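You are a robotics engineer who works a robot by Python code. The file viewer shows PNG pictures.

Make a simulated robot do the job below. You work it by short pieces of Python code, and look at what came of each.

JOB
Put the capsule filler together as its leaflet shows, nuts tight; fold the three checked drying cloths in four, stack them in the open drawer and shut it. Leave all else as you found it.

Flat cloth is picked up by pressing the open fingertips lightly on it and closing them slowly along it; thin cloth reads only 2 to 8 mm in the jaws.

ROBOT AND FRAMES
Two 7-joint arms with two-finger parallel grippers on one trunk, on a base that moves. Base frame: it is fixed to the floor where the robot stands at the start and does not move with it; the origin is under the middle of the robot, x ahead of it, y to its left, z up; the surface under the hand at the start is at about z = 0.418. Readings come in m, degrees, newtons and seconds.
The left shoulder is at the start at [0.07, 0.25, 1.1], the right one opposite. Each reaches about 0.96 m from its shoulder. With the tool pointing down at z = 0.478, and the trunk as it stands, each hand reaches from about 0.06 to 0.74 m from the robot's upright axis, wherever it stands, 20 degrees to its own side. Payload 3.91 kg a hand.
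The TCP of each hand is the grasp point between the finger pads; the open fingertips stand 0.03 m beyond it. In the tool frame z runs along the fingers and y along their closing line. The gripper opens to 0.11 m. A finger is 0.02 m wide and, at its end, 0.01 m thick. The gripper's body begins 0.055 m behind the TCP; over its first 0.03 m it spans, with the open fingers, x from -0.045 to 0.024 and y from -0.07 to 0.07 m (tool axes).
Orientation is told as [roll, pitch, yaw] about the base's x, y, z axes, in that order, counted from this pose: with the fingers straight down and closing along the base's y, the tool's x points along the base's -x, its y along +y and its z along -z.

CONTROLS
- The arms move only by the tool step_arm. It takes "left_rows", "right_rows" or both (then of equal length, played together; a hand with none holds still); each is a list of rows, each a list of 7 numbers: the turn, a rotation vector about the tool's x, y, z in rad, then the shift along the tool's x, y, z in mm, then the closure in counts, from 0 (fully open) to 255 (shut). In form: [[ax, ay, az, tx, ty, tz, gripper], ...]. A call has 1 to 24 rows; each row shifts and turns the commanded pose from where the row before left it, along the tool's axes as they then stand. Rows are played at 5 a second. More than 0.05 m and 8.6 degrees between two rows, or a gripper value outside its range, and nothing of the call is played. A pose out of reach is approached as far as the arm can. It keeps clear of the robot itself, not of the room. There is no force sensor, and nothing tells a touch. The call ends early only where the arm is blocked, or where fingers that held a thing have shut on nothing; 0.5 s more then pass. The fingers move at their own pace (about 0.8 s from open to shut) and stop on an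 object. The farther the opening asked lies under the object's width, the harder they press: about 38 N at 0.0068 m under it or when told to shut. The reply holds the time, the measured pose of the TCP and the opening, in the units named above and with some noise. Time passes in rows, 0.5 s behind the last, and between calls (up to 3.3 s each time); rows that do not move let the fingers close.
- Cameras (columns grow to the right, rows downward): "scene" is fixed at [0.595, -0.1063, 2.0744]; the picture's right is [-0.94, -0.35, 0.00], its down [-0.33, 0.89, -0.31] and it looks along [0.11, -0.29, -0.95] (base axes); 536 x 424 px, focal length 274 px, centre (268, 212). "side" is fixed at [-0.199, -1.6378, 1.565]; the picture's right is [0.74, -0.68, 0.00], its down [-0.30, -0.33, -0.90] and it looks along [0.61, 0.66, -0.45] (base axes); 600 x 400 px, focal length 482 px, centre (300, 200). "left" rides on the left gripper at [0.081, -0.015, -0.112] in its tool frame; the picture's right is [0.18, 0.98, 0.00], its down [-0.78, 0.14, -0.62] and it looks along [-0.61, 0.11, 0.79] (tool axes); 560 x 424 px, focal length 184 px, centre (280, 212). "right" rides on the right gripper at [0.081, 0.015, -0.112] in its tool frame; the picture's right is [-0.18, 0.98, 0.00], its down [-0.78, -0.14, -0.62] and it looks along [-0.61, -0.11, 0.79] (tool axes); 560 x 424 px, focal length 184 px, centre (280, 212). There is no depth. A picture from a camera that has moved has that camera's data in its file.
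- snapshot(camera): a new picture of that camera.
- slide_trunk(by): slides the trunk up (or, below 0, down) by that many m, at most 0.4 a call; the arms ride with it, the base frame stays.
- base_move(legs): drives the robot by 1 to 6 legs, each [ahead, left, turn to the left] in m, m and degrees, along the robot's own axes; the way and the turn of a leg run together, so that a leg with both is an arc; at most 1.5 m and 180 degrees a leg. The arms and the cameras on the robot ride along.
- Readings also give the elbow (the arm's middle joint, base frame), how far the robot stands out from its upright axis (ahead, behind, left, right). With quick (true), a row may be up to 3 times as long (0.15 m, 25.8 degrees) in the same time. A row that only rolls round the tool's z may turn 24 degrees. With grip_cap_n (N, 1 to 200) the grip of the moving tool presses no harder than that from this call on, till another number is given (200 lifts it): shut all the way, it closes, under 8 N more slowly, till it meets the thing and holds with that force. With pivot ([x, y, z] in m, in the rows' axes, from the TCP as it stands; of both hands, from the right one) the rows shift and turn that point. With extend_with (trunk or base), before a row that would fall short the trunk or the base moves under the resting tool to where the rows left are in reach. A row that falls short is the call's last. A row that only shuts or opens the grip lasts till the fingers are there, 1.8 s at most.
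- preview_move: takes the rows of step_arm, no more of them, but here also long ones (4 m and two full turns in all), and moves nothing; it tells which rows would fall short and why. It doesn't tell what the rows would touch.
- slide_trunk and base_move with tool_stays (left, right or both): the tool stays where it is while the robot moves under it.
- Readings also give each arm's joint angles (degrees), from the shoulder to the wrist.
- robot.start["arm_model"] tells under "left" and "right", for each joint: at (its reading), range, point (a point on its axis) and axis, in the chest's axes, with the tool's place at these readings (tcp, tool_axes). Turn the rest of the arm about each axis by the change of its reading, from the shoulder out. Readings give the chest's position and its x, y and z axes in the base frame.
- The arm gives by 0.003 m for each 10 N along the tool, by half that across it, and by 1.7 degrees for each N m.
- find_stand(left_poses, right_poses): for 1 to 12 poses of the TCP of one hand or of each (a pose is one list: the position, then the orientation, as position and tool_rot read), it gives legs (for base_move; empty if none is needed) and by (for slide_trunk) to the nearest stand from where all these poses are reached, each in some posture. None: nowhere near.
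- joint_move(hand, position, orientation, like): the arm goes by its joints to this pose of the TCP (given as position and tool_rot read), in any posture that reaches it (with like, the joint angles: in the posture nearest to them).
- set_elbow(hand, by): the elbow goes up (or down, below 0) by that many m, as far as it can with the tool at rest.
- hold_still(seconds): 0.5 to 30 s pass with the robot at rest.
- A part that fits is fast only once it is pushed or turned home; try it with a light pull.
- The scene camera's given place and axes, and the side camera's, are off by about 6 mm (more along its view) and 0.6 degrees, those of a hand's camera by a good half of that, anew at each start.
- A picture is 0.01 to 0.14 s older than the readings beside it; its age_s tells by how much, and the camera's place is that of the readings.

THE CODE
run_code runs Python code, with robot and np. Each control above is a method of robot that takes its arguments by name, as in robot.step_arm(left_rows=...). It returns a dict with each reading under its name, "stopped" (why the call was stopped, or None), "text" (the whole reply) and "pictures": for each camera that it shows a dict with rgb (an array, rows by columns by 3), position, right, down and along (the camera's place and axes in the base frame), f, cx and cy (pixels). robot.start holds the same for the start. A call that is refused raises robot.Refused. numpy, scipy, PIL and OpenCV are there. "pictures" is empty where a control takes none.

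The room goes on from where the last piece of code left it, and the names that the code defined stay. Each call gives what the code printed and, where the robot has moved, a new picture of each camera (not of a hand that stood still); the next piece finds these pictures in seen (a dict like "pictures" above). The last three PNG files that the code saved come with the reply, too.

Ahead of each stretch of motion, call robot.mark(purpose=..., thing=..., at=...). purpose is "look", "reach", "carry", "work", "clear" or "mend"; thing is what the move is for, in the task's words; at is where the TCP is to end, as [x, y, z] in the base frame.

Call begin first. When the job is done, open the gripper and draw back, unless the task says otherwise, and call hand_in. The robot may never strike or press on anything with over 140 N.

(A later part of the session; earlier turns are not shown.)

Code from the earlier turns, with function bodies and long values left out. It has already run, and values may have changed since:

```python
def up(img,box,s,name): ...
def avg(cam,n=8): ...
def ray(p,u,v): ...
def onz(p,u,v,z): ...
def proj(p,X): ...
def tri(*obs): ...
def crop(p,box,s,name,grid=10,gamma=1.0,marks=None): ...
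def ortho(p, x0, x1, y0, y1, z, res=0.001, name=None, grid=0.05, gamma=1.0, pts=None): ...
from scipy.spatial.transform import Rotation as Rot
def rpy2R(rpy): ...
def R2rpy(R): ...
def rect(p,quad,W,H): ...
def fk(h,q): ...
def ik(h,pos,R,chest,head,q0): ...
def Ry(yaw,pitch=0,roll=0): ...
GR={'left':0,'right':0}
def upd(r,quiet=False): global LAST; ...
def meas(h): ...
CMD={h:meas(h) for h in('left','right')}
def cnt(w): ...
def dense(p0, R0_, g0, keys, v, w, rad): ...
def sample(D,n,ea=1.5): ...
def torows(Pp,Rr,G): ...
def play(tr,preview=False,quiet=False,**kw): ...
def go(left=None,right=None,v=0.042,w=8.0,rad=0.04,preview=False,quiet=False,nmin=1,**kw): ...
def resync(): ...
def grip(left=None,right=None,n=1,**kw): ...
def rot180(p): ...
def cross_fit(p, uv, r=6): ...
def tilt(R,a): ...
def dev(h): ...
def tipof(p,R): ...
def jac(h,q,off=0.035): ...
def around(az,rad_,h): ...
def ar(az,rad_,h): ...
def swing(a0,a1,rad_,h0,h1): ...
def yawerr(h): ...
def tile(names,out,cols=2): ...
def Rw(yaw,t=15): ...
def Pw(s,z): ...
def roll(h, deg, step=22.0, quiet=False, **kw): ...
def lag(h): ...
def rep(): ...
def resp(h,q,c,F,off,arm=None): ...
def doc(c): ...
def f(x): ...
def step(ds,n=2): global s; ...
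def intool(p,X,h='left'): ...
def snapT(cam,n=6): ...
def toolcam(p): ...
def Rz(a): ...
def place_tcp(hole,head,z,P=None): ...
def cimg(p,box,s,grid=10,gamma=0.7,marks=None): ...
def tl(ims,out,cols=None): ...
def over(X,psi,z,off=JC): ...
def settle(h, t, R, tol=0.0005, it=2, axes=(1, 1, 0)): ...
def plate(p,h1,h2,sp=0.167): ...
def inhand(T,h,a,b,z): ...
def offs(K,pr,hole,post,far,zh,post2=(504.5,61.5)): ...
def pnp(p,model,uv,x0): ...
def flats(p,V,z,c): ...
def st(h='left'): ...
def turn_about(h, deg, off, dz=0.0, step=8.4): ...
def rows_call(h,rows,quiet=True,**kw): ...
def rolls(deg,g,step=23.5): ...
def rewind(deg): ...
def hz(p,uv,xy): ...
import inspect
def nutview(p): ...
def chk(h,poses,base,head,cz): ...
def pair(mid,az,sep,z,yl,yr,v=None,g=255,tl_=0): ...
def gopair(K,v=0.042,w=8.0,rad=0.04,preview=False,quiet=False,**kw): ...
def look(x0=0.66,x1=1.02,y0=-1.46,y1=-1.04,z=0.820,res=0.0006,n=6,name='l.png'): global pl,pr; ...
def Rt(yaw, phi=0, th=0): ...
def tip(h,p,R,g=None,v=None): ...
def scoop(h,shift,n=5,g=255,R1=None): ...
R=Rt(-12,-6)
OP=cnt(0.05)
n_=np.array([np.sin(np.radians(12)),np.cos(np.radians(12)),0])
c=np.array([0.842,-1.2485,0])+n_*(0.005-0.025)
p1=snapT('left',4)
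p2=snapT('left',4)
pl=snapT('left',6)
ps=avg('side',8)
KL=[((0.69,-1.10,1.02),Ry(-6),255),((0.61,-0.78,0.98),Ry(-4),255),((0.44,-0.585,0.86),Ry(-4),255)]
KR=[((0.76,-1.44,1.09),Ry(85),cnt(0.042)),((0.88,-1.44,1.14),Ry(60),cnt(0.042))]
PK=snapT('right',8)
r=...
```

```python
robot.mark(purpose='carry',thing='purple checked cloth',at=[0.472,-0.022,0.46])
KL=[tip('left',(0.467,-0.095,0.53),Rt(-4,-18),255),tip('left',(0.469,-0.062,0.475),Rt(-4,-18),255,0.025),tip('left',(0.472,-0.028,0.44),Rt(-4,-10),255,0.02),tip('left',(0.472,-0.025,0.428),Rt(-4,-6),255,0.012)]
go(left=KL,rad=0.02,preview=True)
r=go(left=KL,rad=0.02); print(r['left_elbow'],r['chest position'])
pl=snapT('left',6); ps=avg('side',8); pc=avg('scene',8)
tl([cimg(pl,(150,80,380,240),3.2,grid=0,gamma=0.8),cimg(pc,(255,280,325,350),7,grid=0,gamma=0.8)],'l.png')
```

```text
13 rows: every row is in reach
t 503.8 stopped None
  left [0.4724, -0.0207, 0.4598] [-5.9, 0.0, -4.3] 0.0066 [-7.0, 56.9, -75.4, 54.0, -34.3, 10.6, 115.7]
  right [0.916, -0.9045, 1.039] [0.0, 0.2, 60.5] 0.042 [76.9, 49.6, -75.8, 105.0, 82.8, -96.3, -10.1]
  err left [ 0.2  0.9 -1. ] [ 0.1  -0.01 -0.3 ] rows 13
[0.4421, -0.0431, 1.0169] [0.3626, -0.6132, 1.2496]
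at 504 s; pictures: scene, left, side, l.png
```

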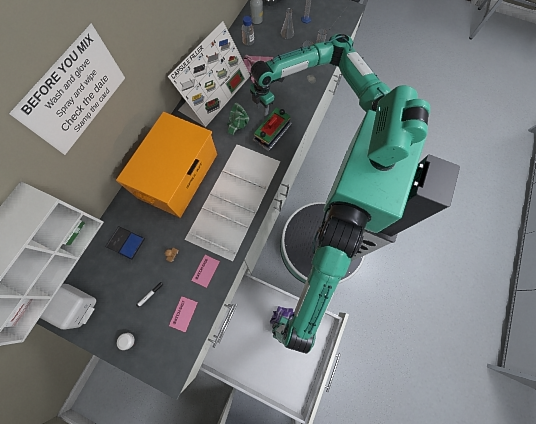

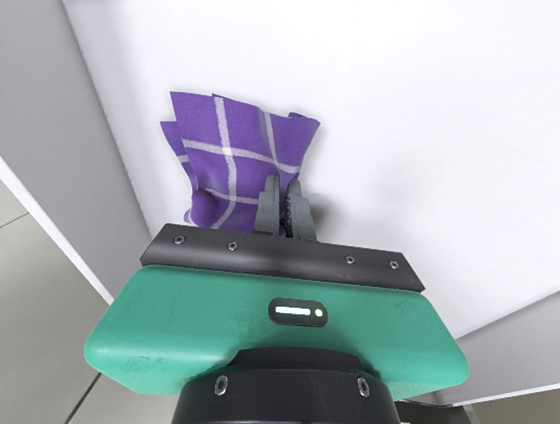

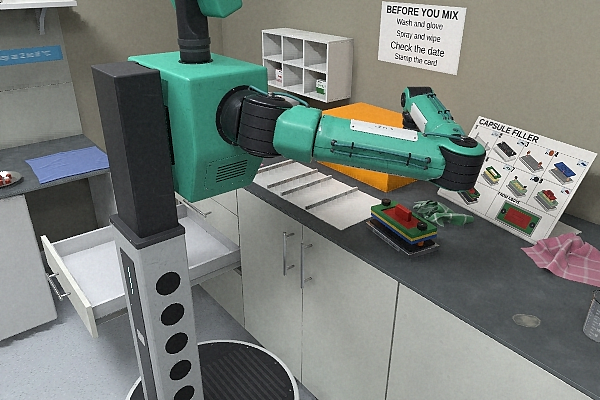

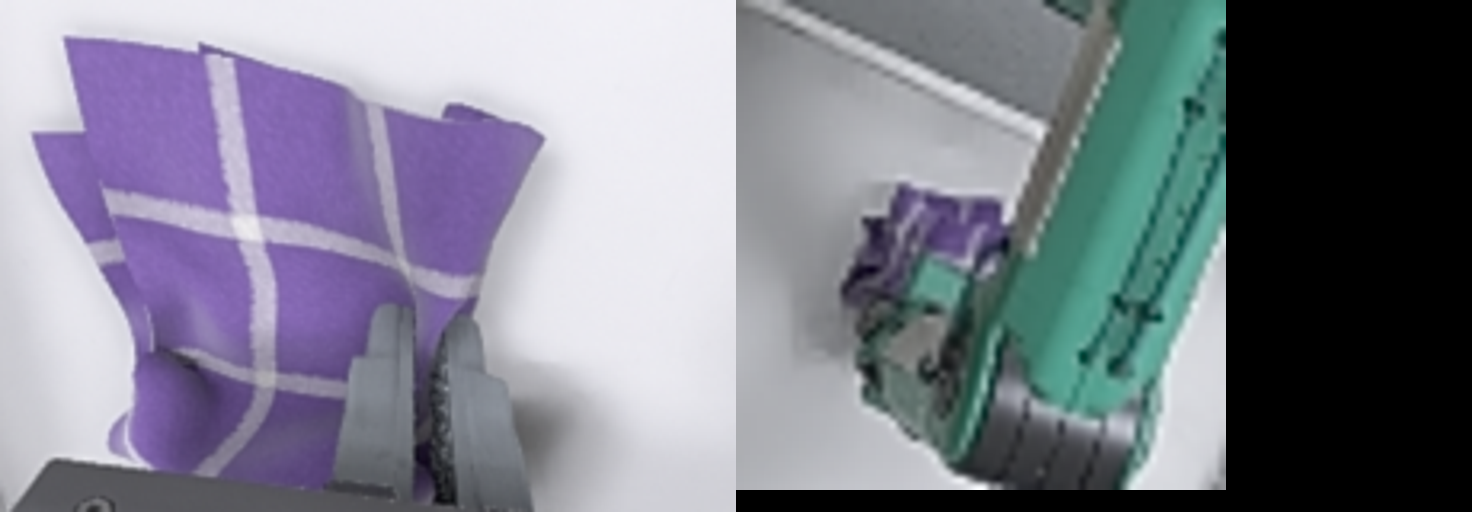

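```python
robot.mark(purpose='clear',thing='purple checked cloth',at=[0.472,-0.02,0.60])
scoop('left',(0.001,0.02,0.002),n=3,g=cnt(0.05))
go(left=[tip('left',(0.473,-0.003,0.48),Rt(-4,-4),cnt(0.05),0.03),tip('left',(0.475,-0.03,0.56),Rt(-4,0),cnt(0.045))],rad=0.03,quiet=True); st()
pl=snapT('left',8); pc=avg('scene',8)
ortho(pl,0.36,0.60,-0.20,0.08,0.425,res=0.0003,name='l.png',grid=0.02,gamma=0.9)
pD1=pl
```

```text
t 506.8 pos [0.475, -0.0286, 0.592] rot [-0.1, 0.0, -4.0] dev [ 0.   1.4 -1. ] lag [ 0.1 -0.   0. ] w 0.0441 j7 115.9
at 507 s; pictures: scene, left, side, l.png
```

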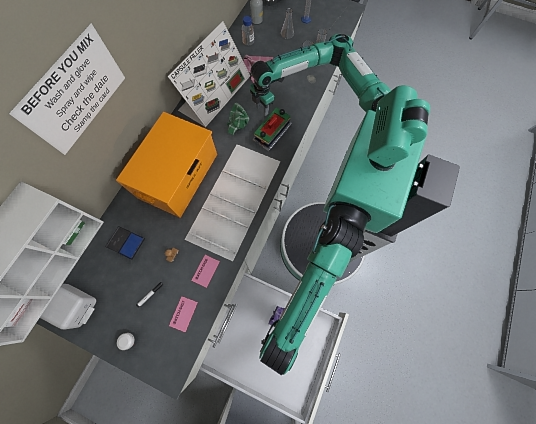

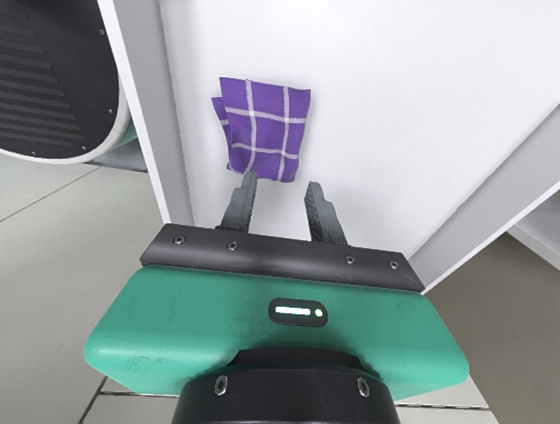

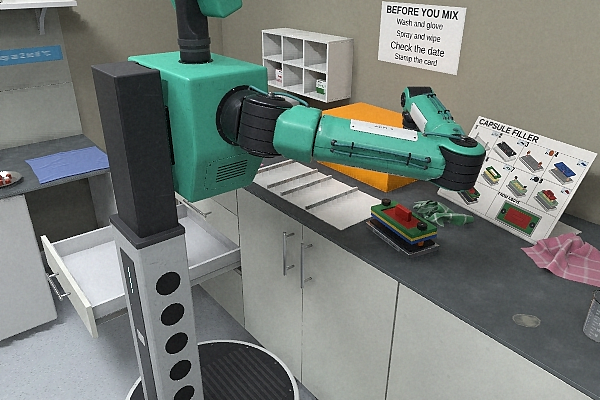

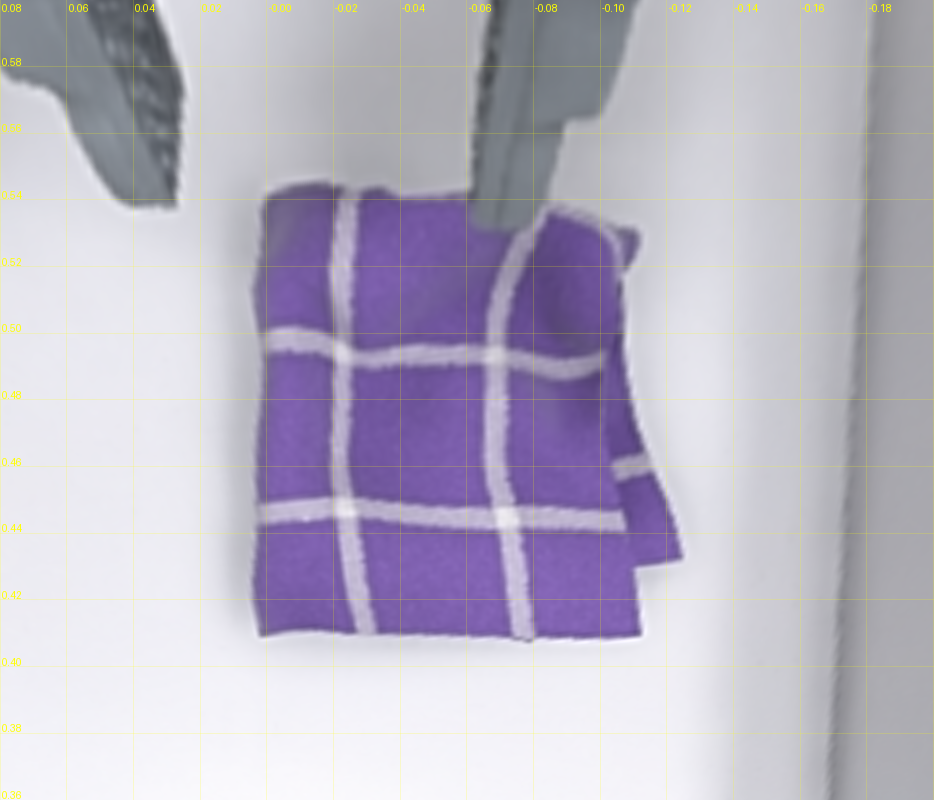

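```python
ortho(PK,0.95,1.30,-1.55,-1.12,0.820,res=0.0004,name='r.png',grid=0.05,gamma=0.7)
pr=snapT('right',12); ps=avg('side',16); pc=avg('scene',16)
crop(ps,(420,105,600,300),6,'s.png',grid=20,gamma=0.8)
crop(pc,(160,10,290,140),8,'c.png',grid=10,gamma=0.8)
```

```text
at 507 s; pictures: r.png, s.png, c.png
```

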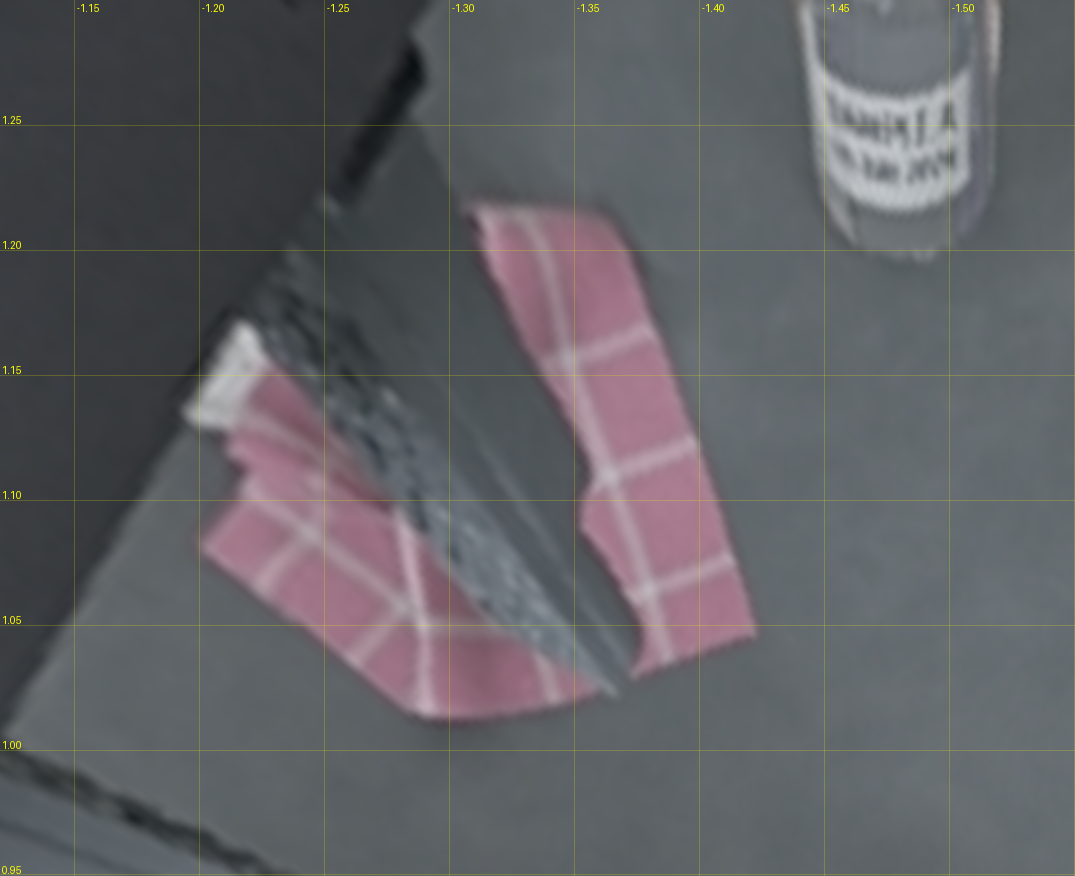

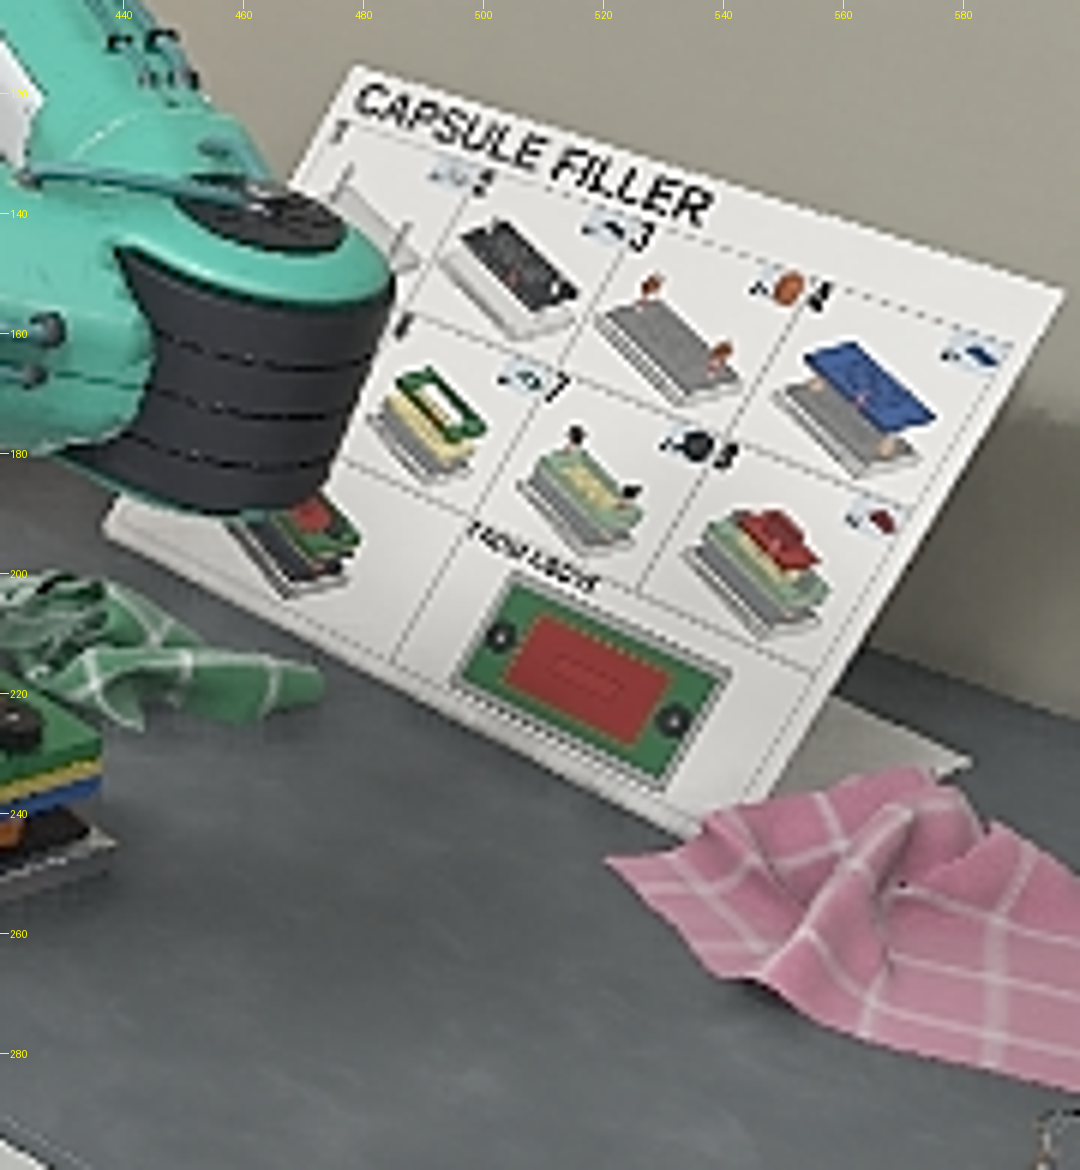

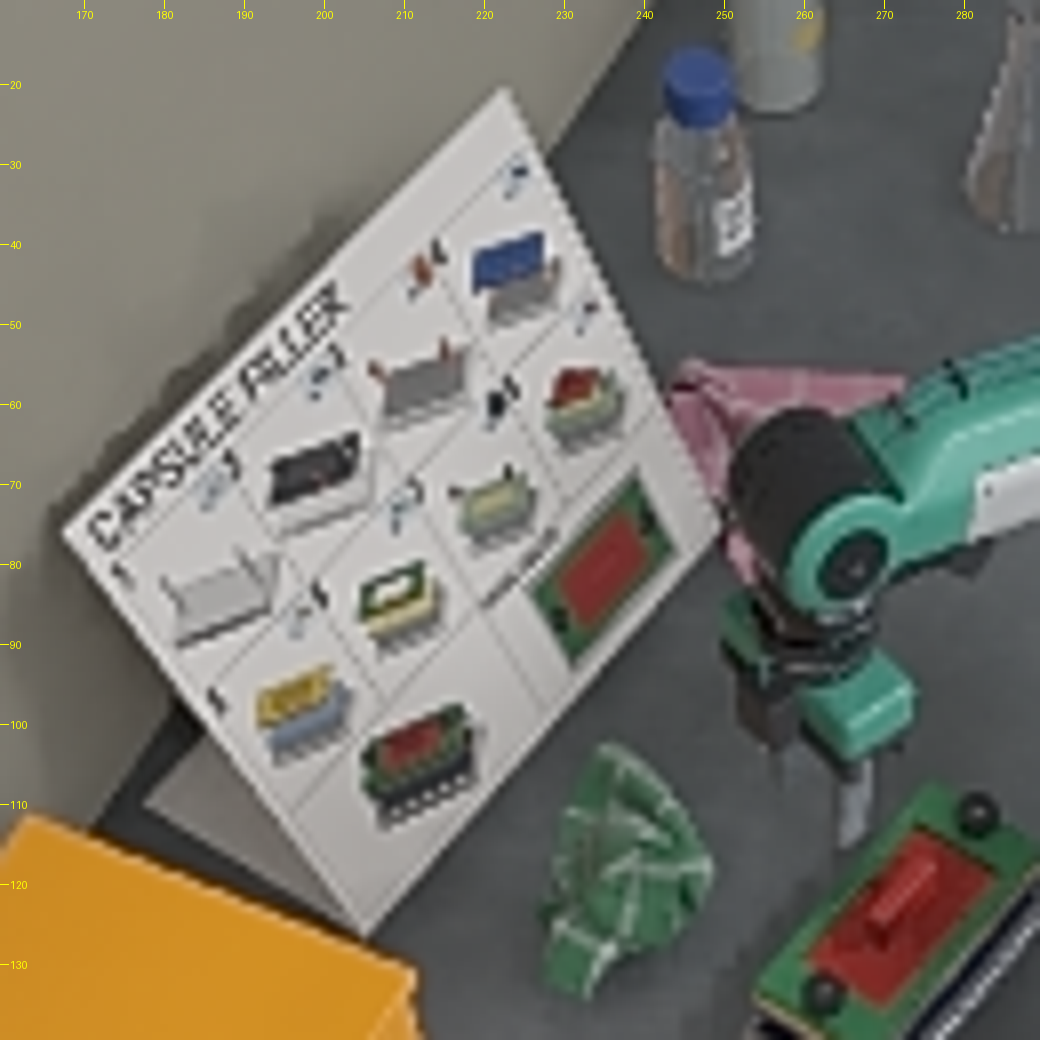

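```python
crop(pr,(0,0,260,424),3,'r.png',grid=20,gamma=0.8)
print('TL',tri((ps,478.5,115.5),(pc,167,76)),'TR',tri((ps,597,153),(pc,222.5,20.5)),'BL',tri((ps,436.5,193),(pc,205,126.5)))
print('pink corner',onz(ps,520,248,0.822),onz(pc,253.5,83,0.822),onz(pc,273,57,0.82))
```

```text
TL (array([ 1.3631, -0.8584,  1.0801]), [0.0001, 0.0001]) TR (array([ 1.2661, -1.2686,  1.0787]), [0.004, 0.004]) BL (array([ 1.2203, -0.8225,  0.8158]), [0.0011, 0.0011])
pink corner [ 1.0674 -1.1985  0.822 ] [ 1.0793 -1.1791  0.822 ] [ 1.0411 -1.3979  0.82  ]
at 507 s; pictures: r.png
```

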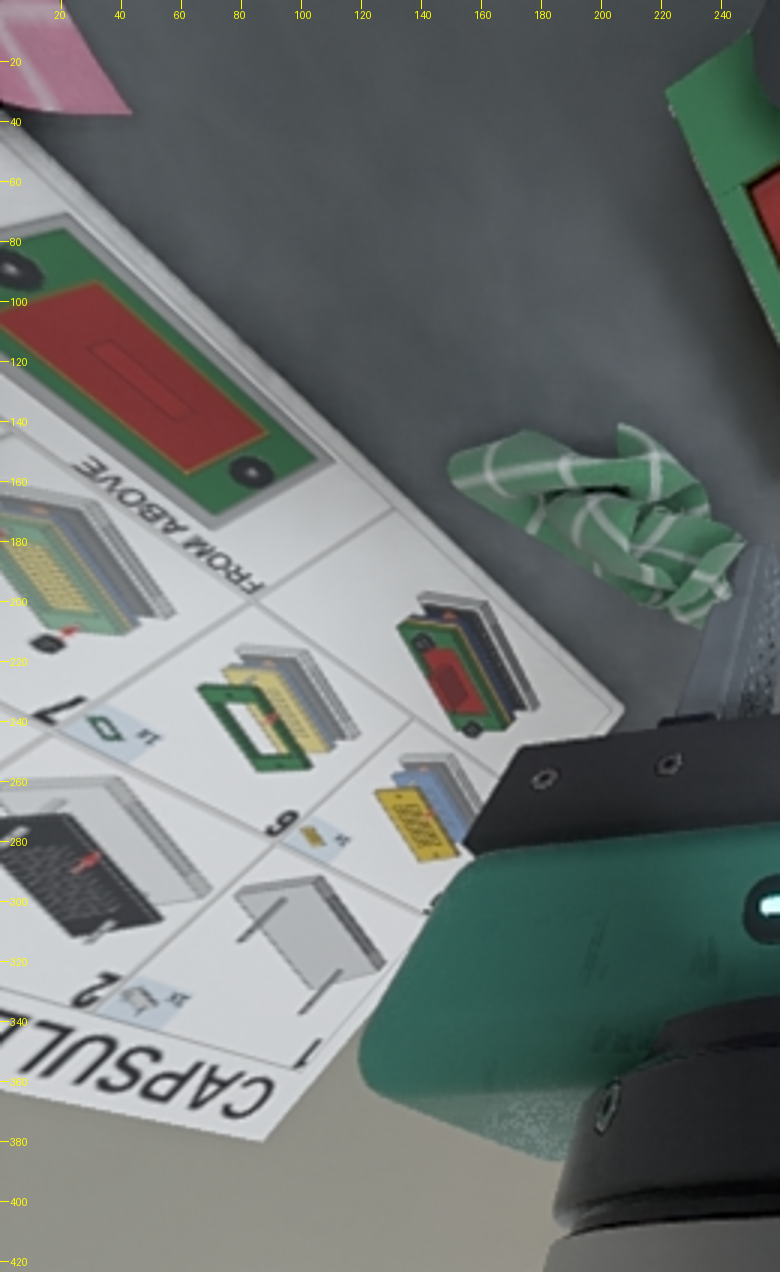

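```python
robot.mark(purpose='reach',thing='pink checked cloth',at=[1.085,-1.236,0.851])
r=upd(robot.base_move(legs=[[0.025,-0.631,-0.4]])); print(r['robot x, y, heading'],r['right_elbow']); resync()
OP=cnt(0.042)
KL=[((0.54,-0.80,0.97),Ry(-6),OP),((0.80,-1.12,1.04),Ry(-10),OP),((1.06,-1.225,0.99),Ry(-13),OP),((1.075,-1.23,0.945),Ry(-13),OP)]
KR=[((1.03,-1.43,1.02),Ry(62),OP),((1.062,-1.395,0.945),Ry(62),OP)]
if not r['stopped']:
    go(left=KL,right=KR,rad=0.07,v=0.046,preview=True)
```

```text
t 510.8 stopped None
  left [0.4625, -0.6638, 0.5922] [-0.1, -0.1, -4.4] 0.0441 [24.8, 77.1, -119.1, 88.8, -20.3, -11.1, 115.8]
  right [0.8966, -1.5428, 1.039] [0.0, 0.2, 60.0] 0.042 [76.9, 49.6, -75.8, 105.0, 82.8, -96.3, -10.1]
[0.3437, -1.2441, -3.9] [0.6422, -1.8121, 1.193]
27 rows: left hand would fall short: row 5, 6, 7, 8, 9, 10, 11, 12 (row 5: joint 4 at its end (1 is at the shoulder); short by 0.054 m and 0.0 degrees; another posture of the arm reaches the last pose; with extend_with the robot looks for a place from which the rows are in reach)
at 511 s; pictures: scene, right, left, side
```

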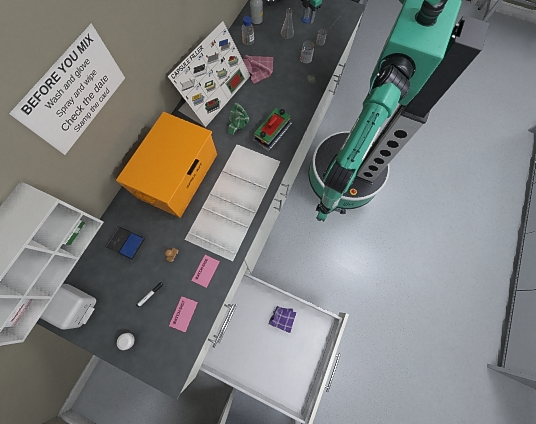

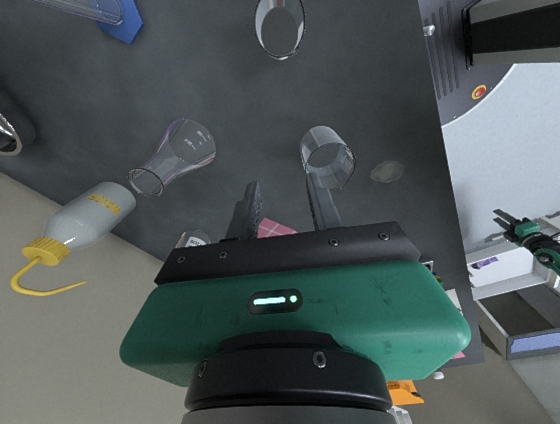

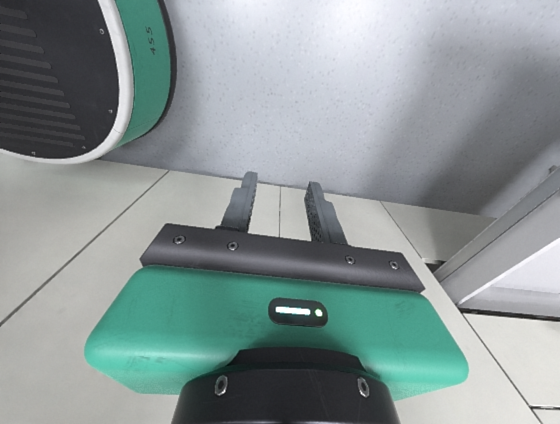

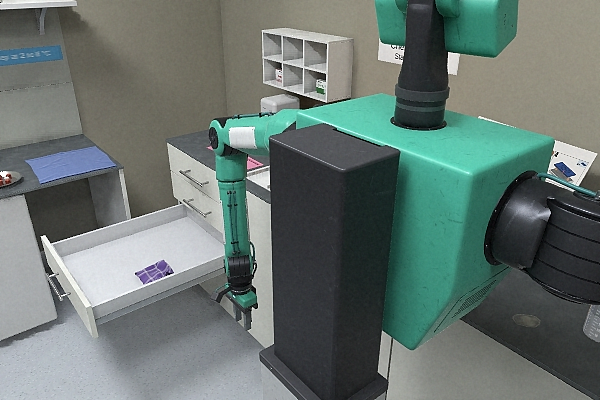

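```python
KL=[((0.58,-0.65,0.95),Ry(-6),OP),((0.80,-0.82,1.04),Ry(-9),OP),((1.05,-1.21,1.01),Ry(-13),OP),((1.075,-1.23,0.945),Ry(-13),OP)]
go(left=KL,right=KR,rad=0.07,v=0.047,preview=True)
```

```text
27 rows: every row is in reach
at 511 s; pictures: scene, side
```

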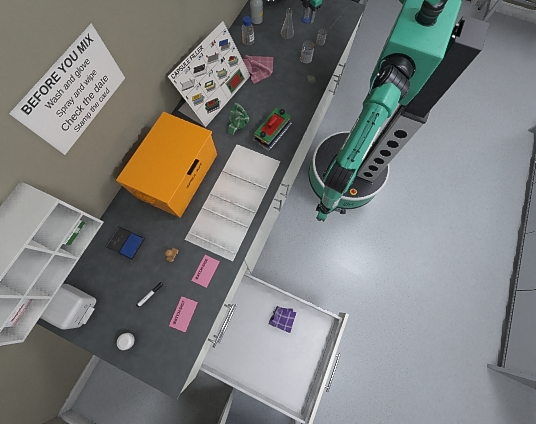

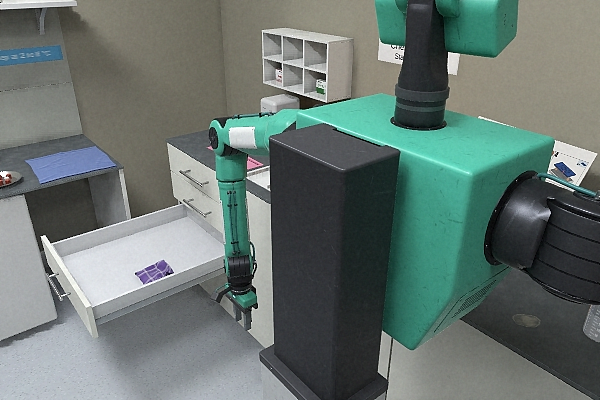

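```python
r=go(left=KL,right=KR,rad=0.07,v=0.047); print(r['left_elbow'],r['right_elbow'])
look(0.97,1.20,-1.46,-1.16,res=0.0004)
```

```text
t 518.3 stopped None
  left [1.0745, -1.2306, 0.9447] [-0.1, -0.1, -13.0] 0.0411 [71.2, 12.0, -71.5, 60.1, 66.7, -92.4, 35.5]
  right [1.0631, -1.395, 0.9441] [-0.2, -0.1, 62.1] 0.042 [75.7, 16.5, -81.0, 62.3, 75.3, -87.5, -21.1]
  err left [-0.5 -0.6 -0.3] [-0.12 -0.07 -0.  ] rows 27
  err right [ 1.1  0.  -0.9] [-0.01 -0.22  0.1 ] rows 27
[0.8089, -0.965, 1.1289] [0.765, -1.6219, 1.1572]
at 518 s; pictures: scene, right, left, side, l.png
```

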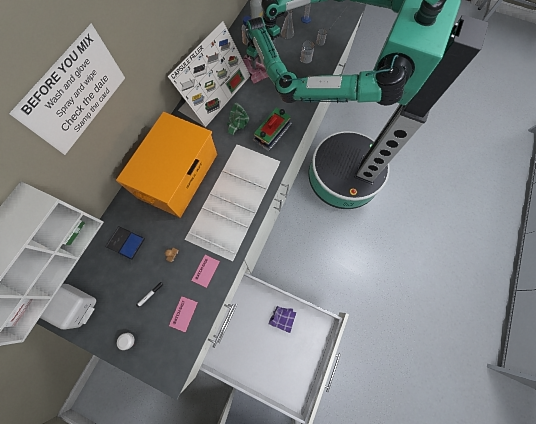

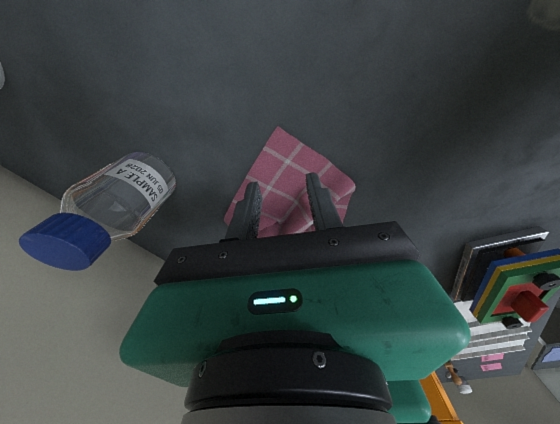

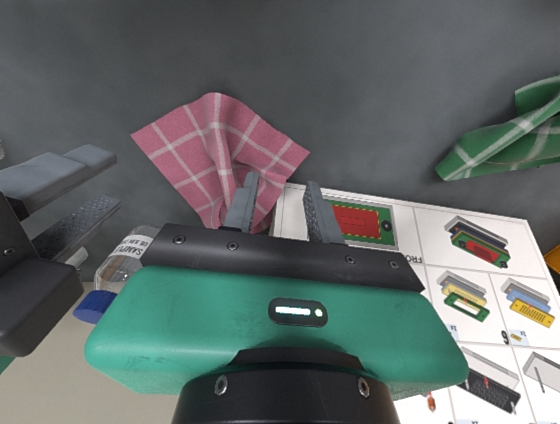

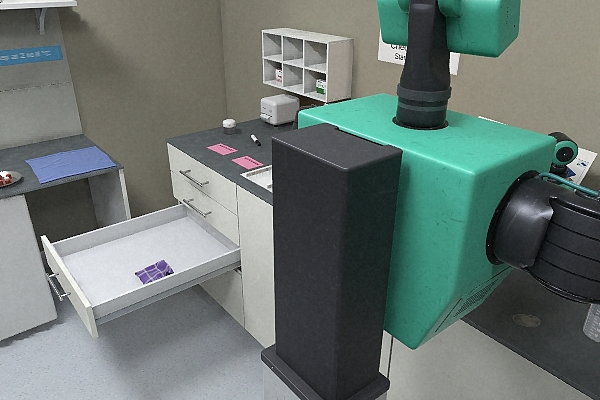

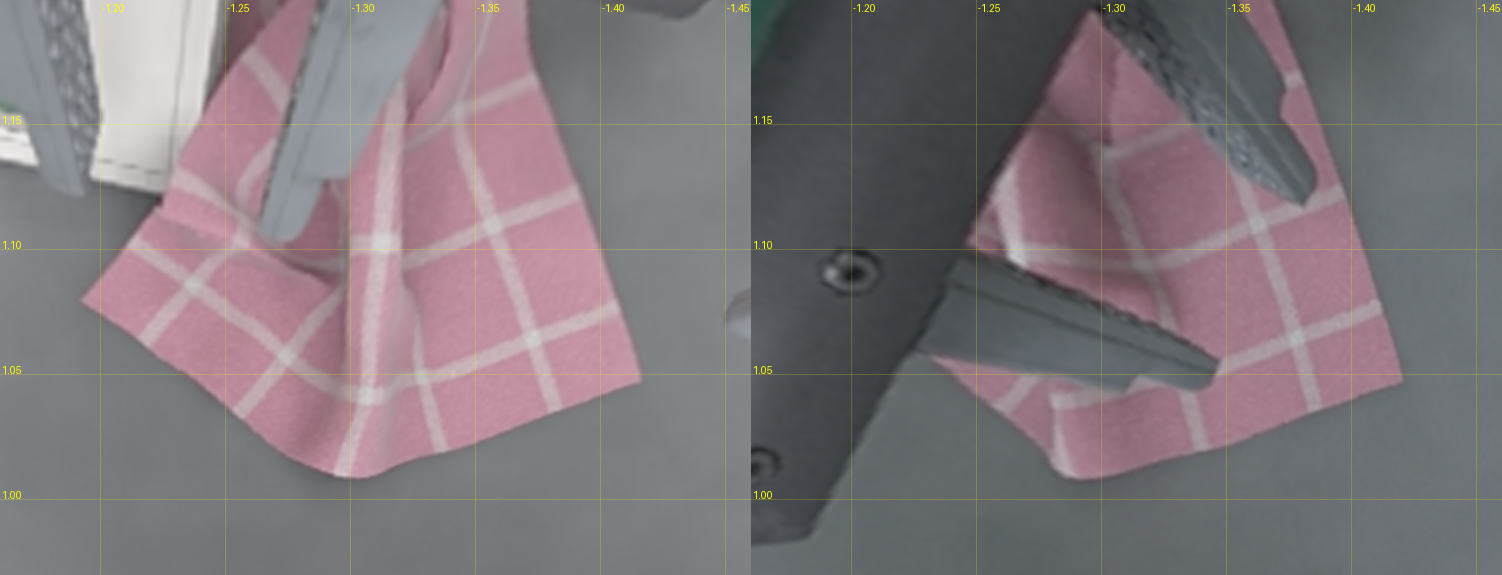

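```python
robot.mark(purpose='reach',thing='pink checked cloth',at=[1.081,-1.2255,0.850])
tL=np.array([1.0815,-1.2255,0.850]); tR=np.array([1.0645,-1.389,0.8525])
go(left=[(tL+[0,0,0.02],Ry(-13),OP),(tL,Ry(-13),OP,0.012)],right=[(tR+[0,0,0.02],Ry(62),OP),(tR,Ry(62),OP,0.012)],rad=0.005)
pl=snapT('left',4); pr=snapT('right',4)
tl([cimg(pl,(200,100,360,240),4,grid=0,gamma=0.6),cimg(pr,(200,100,360,240),4,grid=0,gamma=0.6)],'l.png')
```

```text
t 519.7 stopped None
  left [1.0804, -1.2263, 0.8507] [-0.1, -0.2, -13.0] 0.0411 [65.4, 8.6, -72.6, 50.3, 62.8, -83.8, 30.2]
  right [1.0655, -1.3888, 0.8557] [-0.3, -0.2, 62.1] 0.042 [69.3, 12.6, -82.0, 53.9, 71.4, -80.4, -24.6]
  err left [-1.1 -0.8  0.7] [-0.14 -0.17 -0.  ] rows 5
  err right [1.  0.2 3.2] [ 0.04 -0.36  0.1 ] rows 5
at 520 s; pictures: scene, right, left, side, l.png
```

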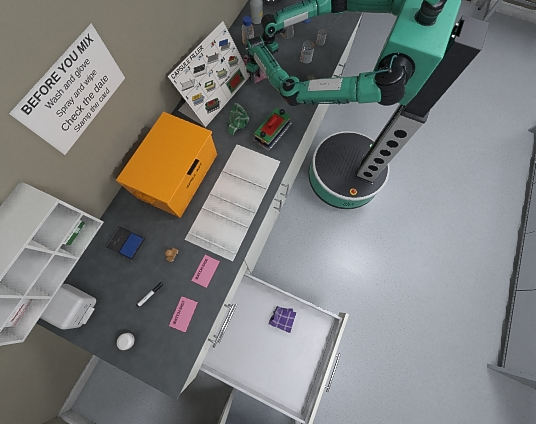

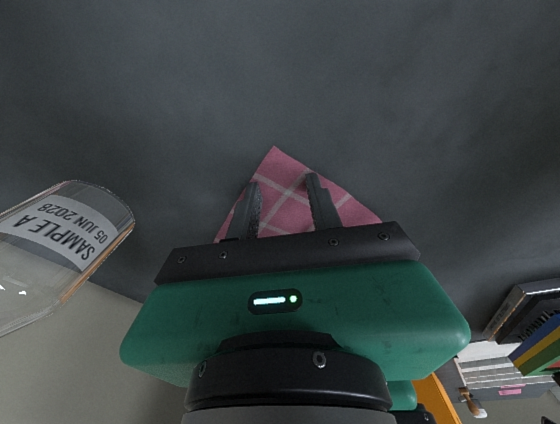

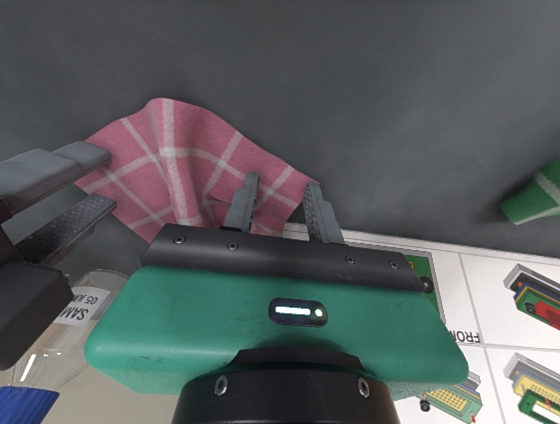

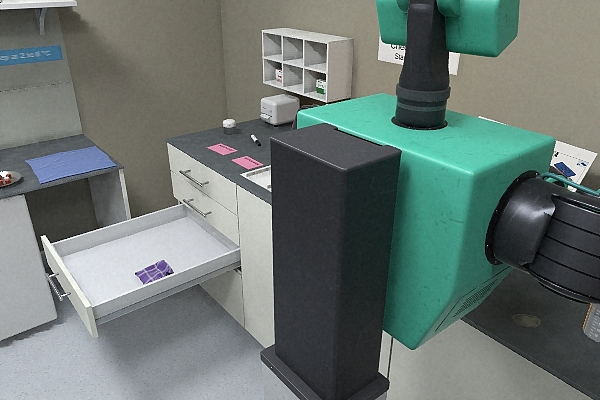

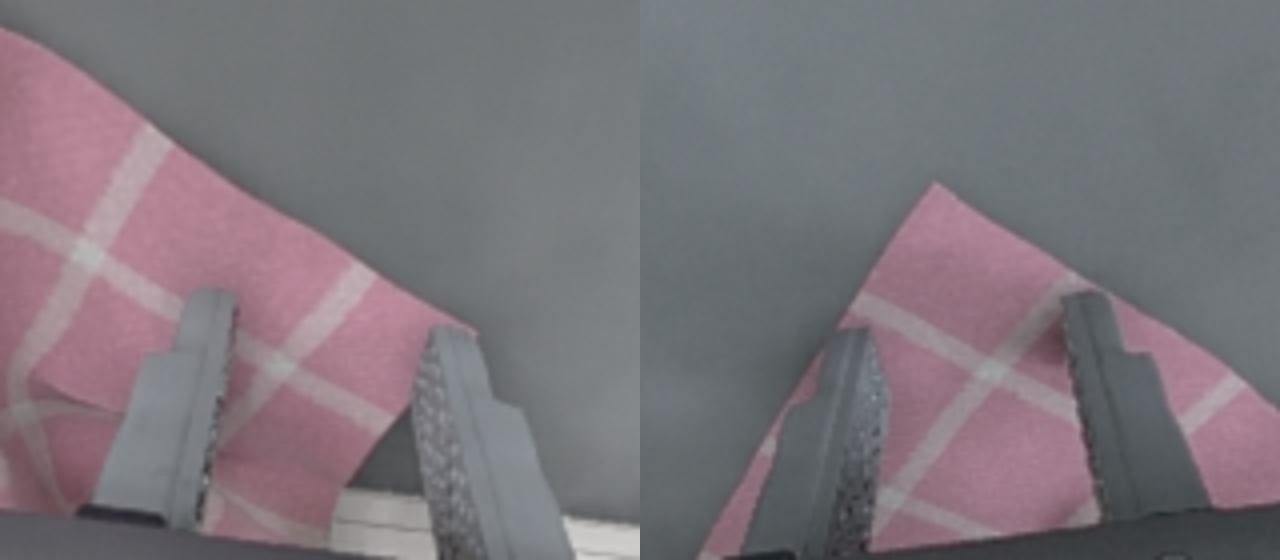

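```python
robot.mark(purpose='work',thing='pink checked cloth',at=[1.081,-1.2255,0.850])
t=np.linspace(0,1,5); tr={}
for h,dz in(('left',0),('right',0.002)):
    p0,R0=CMD[h]; tr[h]=(np.array([p0+[0,0,dz*min(1,4*x)] for x in t]),np.array([R0]*5),GR[h]+(255-GR[h])*t)
play(tr)
pl=snapT('left',4); pr=snapT('right',4)
tl([cimg(pl,(200,100,360,240),4,grid=0,gamma=0.6),cimg(pr,(200,100,360,240),4,grid=0,gamma=0.6)],'l.png')
```

```text
t 526.3 stopped None
  left [1.081, -1.2262, 0.8503] [0.1, 0.0, -13.1] 0.0027 [65.5, 8.5, -72.6, 50.0, 62.8, -84.1, 30.1]
  right [1.0656, -1.3887, 0.8558] [-0.2, -0.1, 62.1] 0.0 [69.3, 12.6, -81.9, 54.0, 71.3, -80.6, -24.6]
  err left [-0.5 -0.7  0.3] [ 0.08 -0.07 61.9 ] rows 4
  err right [1.1 0.3 1.3] [-0.13 -0.2  62.1 ] rows 4
at 526 s; pictures: scene, right, left, side, l.png
```

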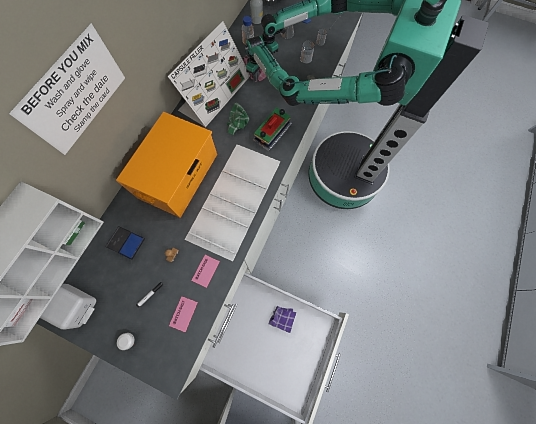

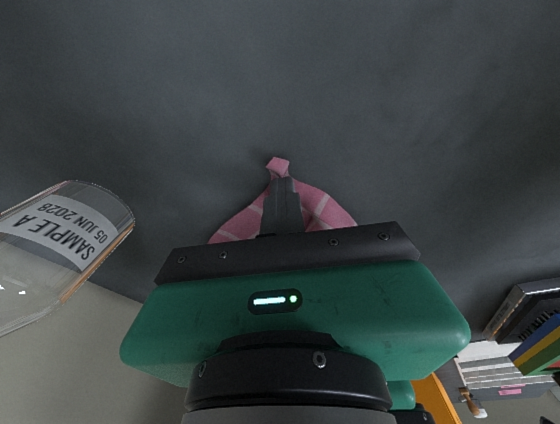

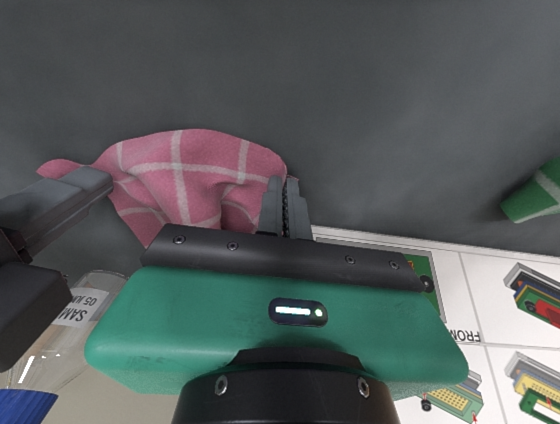

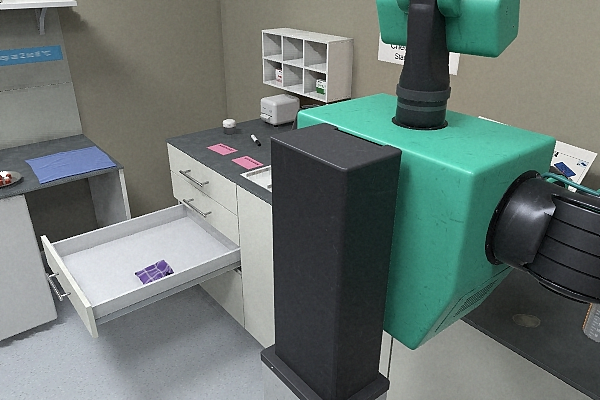

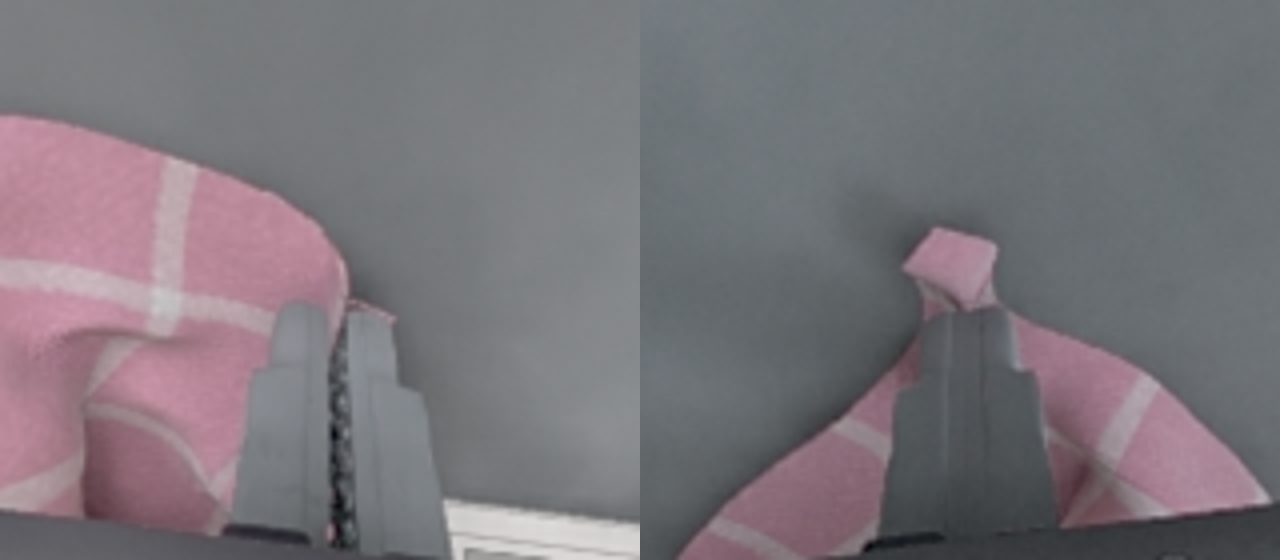

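```python
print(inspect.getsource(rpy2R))
R0=np.diag([-1.,1.,-1.])
print(Ry(0), lag('left'), lag('right'), CMD)
for n,f in list(globals().items()):
    if inspect.isfunction(f) and f.__module__ in(None,'__main__',go.__module__):
        g=[x for x in f.__code__.co_names if x in globals() and not callable(globals()[x]) and not inspect.ismodule(globals()[x])]
        if g: print(n,g)
```

```text
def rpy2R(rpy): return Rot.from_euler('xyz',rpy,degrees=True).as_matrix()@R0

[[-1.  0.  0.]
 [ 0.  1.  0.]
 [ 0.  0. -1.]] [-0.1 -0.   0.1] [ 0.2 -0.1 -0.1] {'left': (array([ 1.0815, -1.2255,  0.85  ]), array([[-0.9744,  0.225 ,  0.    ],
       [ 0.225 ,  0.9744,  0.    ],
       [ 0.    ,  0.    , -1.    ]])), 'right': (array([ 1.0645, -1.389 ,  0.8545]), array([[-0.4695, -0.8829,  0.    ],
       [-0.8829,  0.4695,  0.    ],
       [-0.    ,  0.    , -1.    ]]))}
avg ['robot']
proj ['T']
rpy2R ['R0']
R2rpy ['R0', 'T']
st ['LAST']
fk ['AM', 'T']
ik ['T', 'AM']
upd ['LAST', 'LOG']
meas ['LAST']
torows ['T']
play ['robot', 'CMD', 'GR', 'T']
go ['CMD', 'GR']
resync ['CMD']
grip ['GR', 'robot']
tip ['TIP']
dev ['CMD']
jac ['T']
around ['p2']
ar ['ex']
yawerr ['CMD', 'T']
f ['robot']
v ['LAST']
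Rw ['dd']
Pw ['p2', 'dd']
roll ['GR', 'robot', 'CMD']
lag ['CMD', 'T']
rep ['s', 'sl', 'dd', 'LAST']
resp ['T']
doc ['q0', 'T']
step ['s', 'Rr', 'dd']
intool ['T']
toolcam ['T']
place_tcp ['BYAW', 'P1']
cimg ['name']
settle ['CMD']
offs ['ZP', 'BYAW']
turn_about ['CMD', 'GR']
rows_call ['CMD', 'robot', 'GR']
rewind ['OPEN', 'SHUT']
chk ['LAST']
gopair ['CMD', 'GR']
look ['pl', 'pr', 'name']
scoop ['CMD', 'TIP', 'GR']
at 526 s; pictures: none, as the robot has not moved
```

```python
def rpy2R(rpy): return Rot.from_euler('xyz',rpy,degrees=True).as_matrix()@np.diag([-1.,1.,-1.])
robot.mark(purpose='work',thing='pink checked cloth',at=[0.761,-1.155,1.118])
K=[pair((1.068,-1.305),84,0.166,0.885,-11,61,0.025),pair((1.01,-1.285),85,0.174,0.96,0,55,0.035)]
r=gopair(K,rad=0.02)
pl=snapT('left',4); pr=snapT('right',4)
tl([cimg(pl,(100,80,380,280),2.5,grid=0,gamma=0.7),cimg(pr,(180,80,460,280),2.5,grid=0,gamma=0.7)],'l.png')
```

```text
separation 0.164 0.174
t 528.6 stopped None
  left [1.0173, -1.1992, 0.9586] [0.1, -0.1, -0.1] 0.0027 [67.3, 20.7, -68.6, 78.5, 66.2, -97.6, 56.0]
  right [1.003, -1.372, 0.961] [-0.1, 0.1, 55.0] 0.0 [74.2, 20.7, -79.4, 78.0, 74.3, -91.5, -3.2]
  err left [-0.3 -0.9  0.6] [ 0.1 -0.1 -0.1] rows 6
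  err right [ 0.6 -0.3 -1. ] [-0.14 -0.02  0.  ] rows 6
at 529 s; pictures: scene, right, left, side, l.png
```

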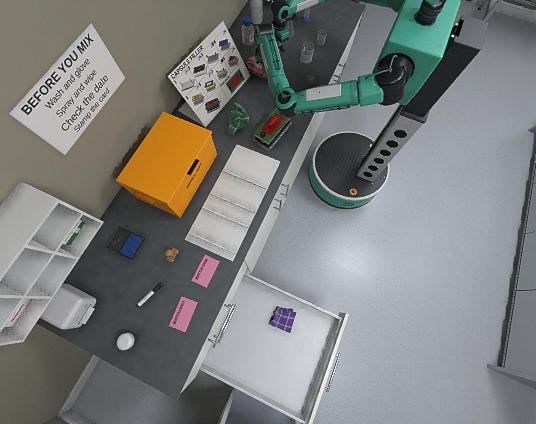

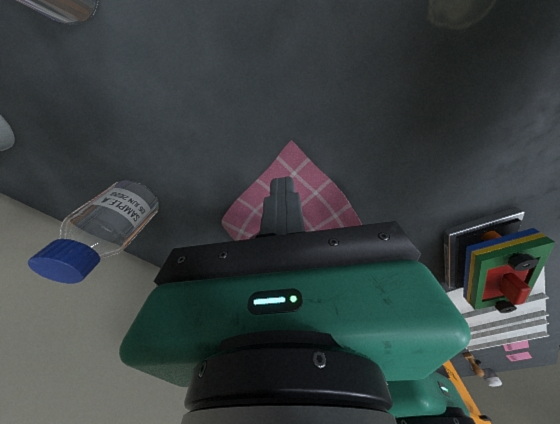

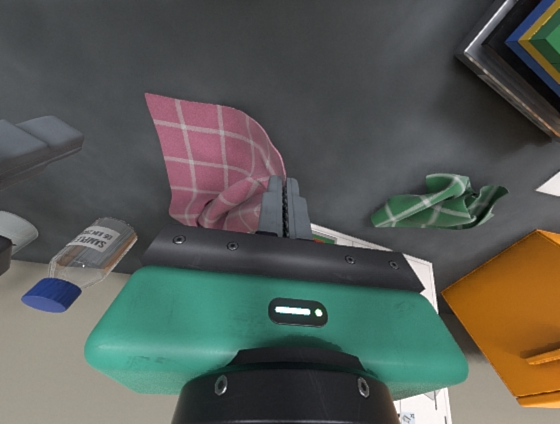

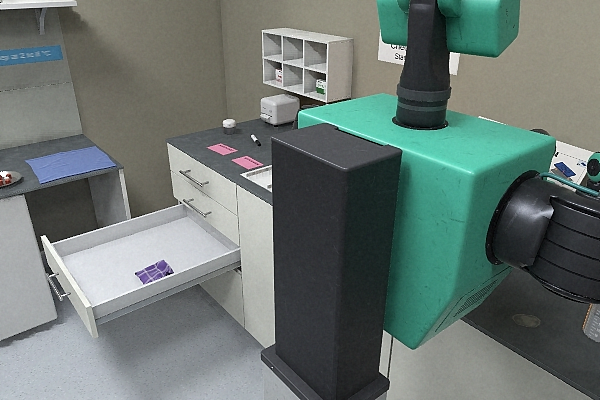

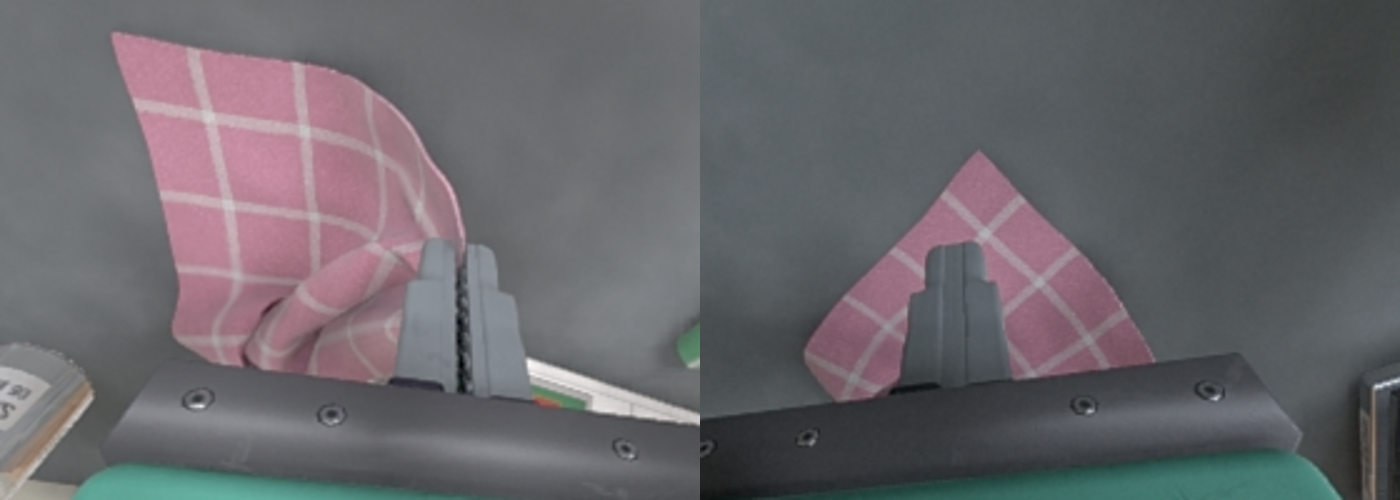

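```python
look(0.95,1.20,-1.44,-1.14,res=0.0004)
print(onz(pr,292,140,0.819),onz(pl,145,93,0.819),tri((pr,292,140),(pl,145,93)))
```

```text
[ 0.9864 -1.3667  0.819 ] [ 0.986  -1.3636  0.819 ] (array([ 0.9868, -1.3658,  0.8153]), [0.0002, 0.0002])
at 529 s; pictures: l.png
```

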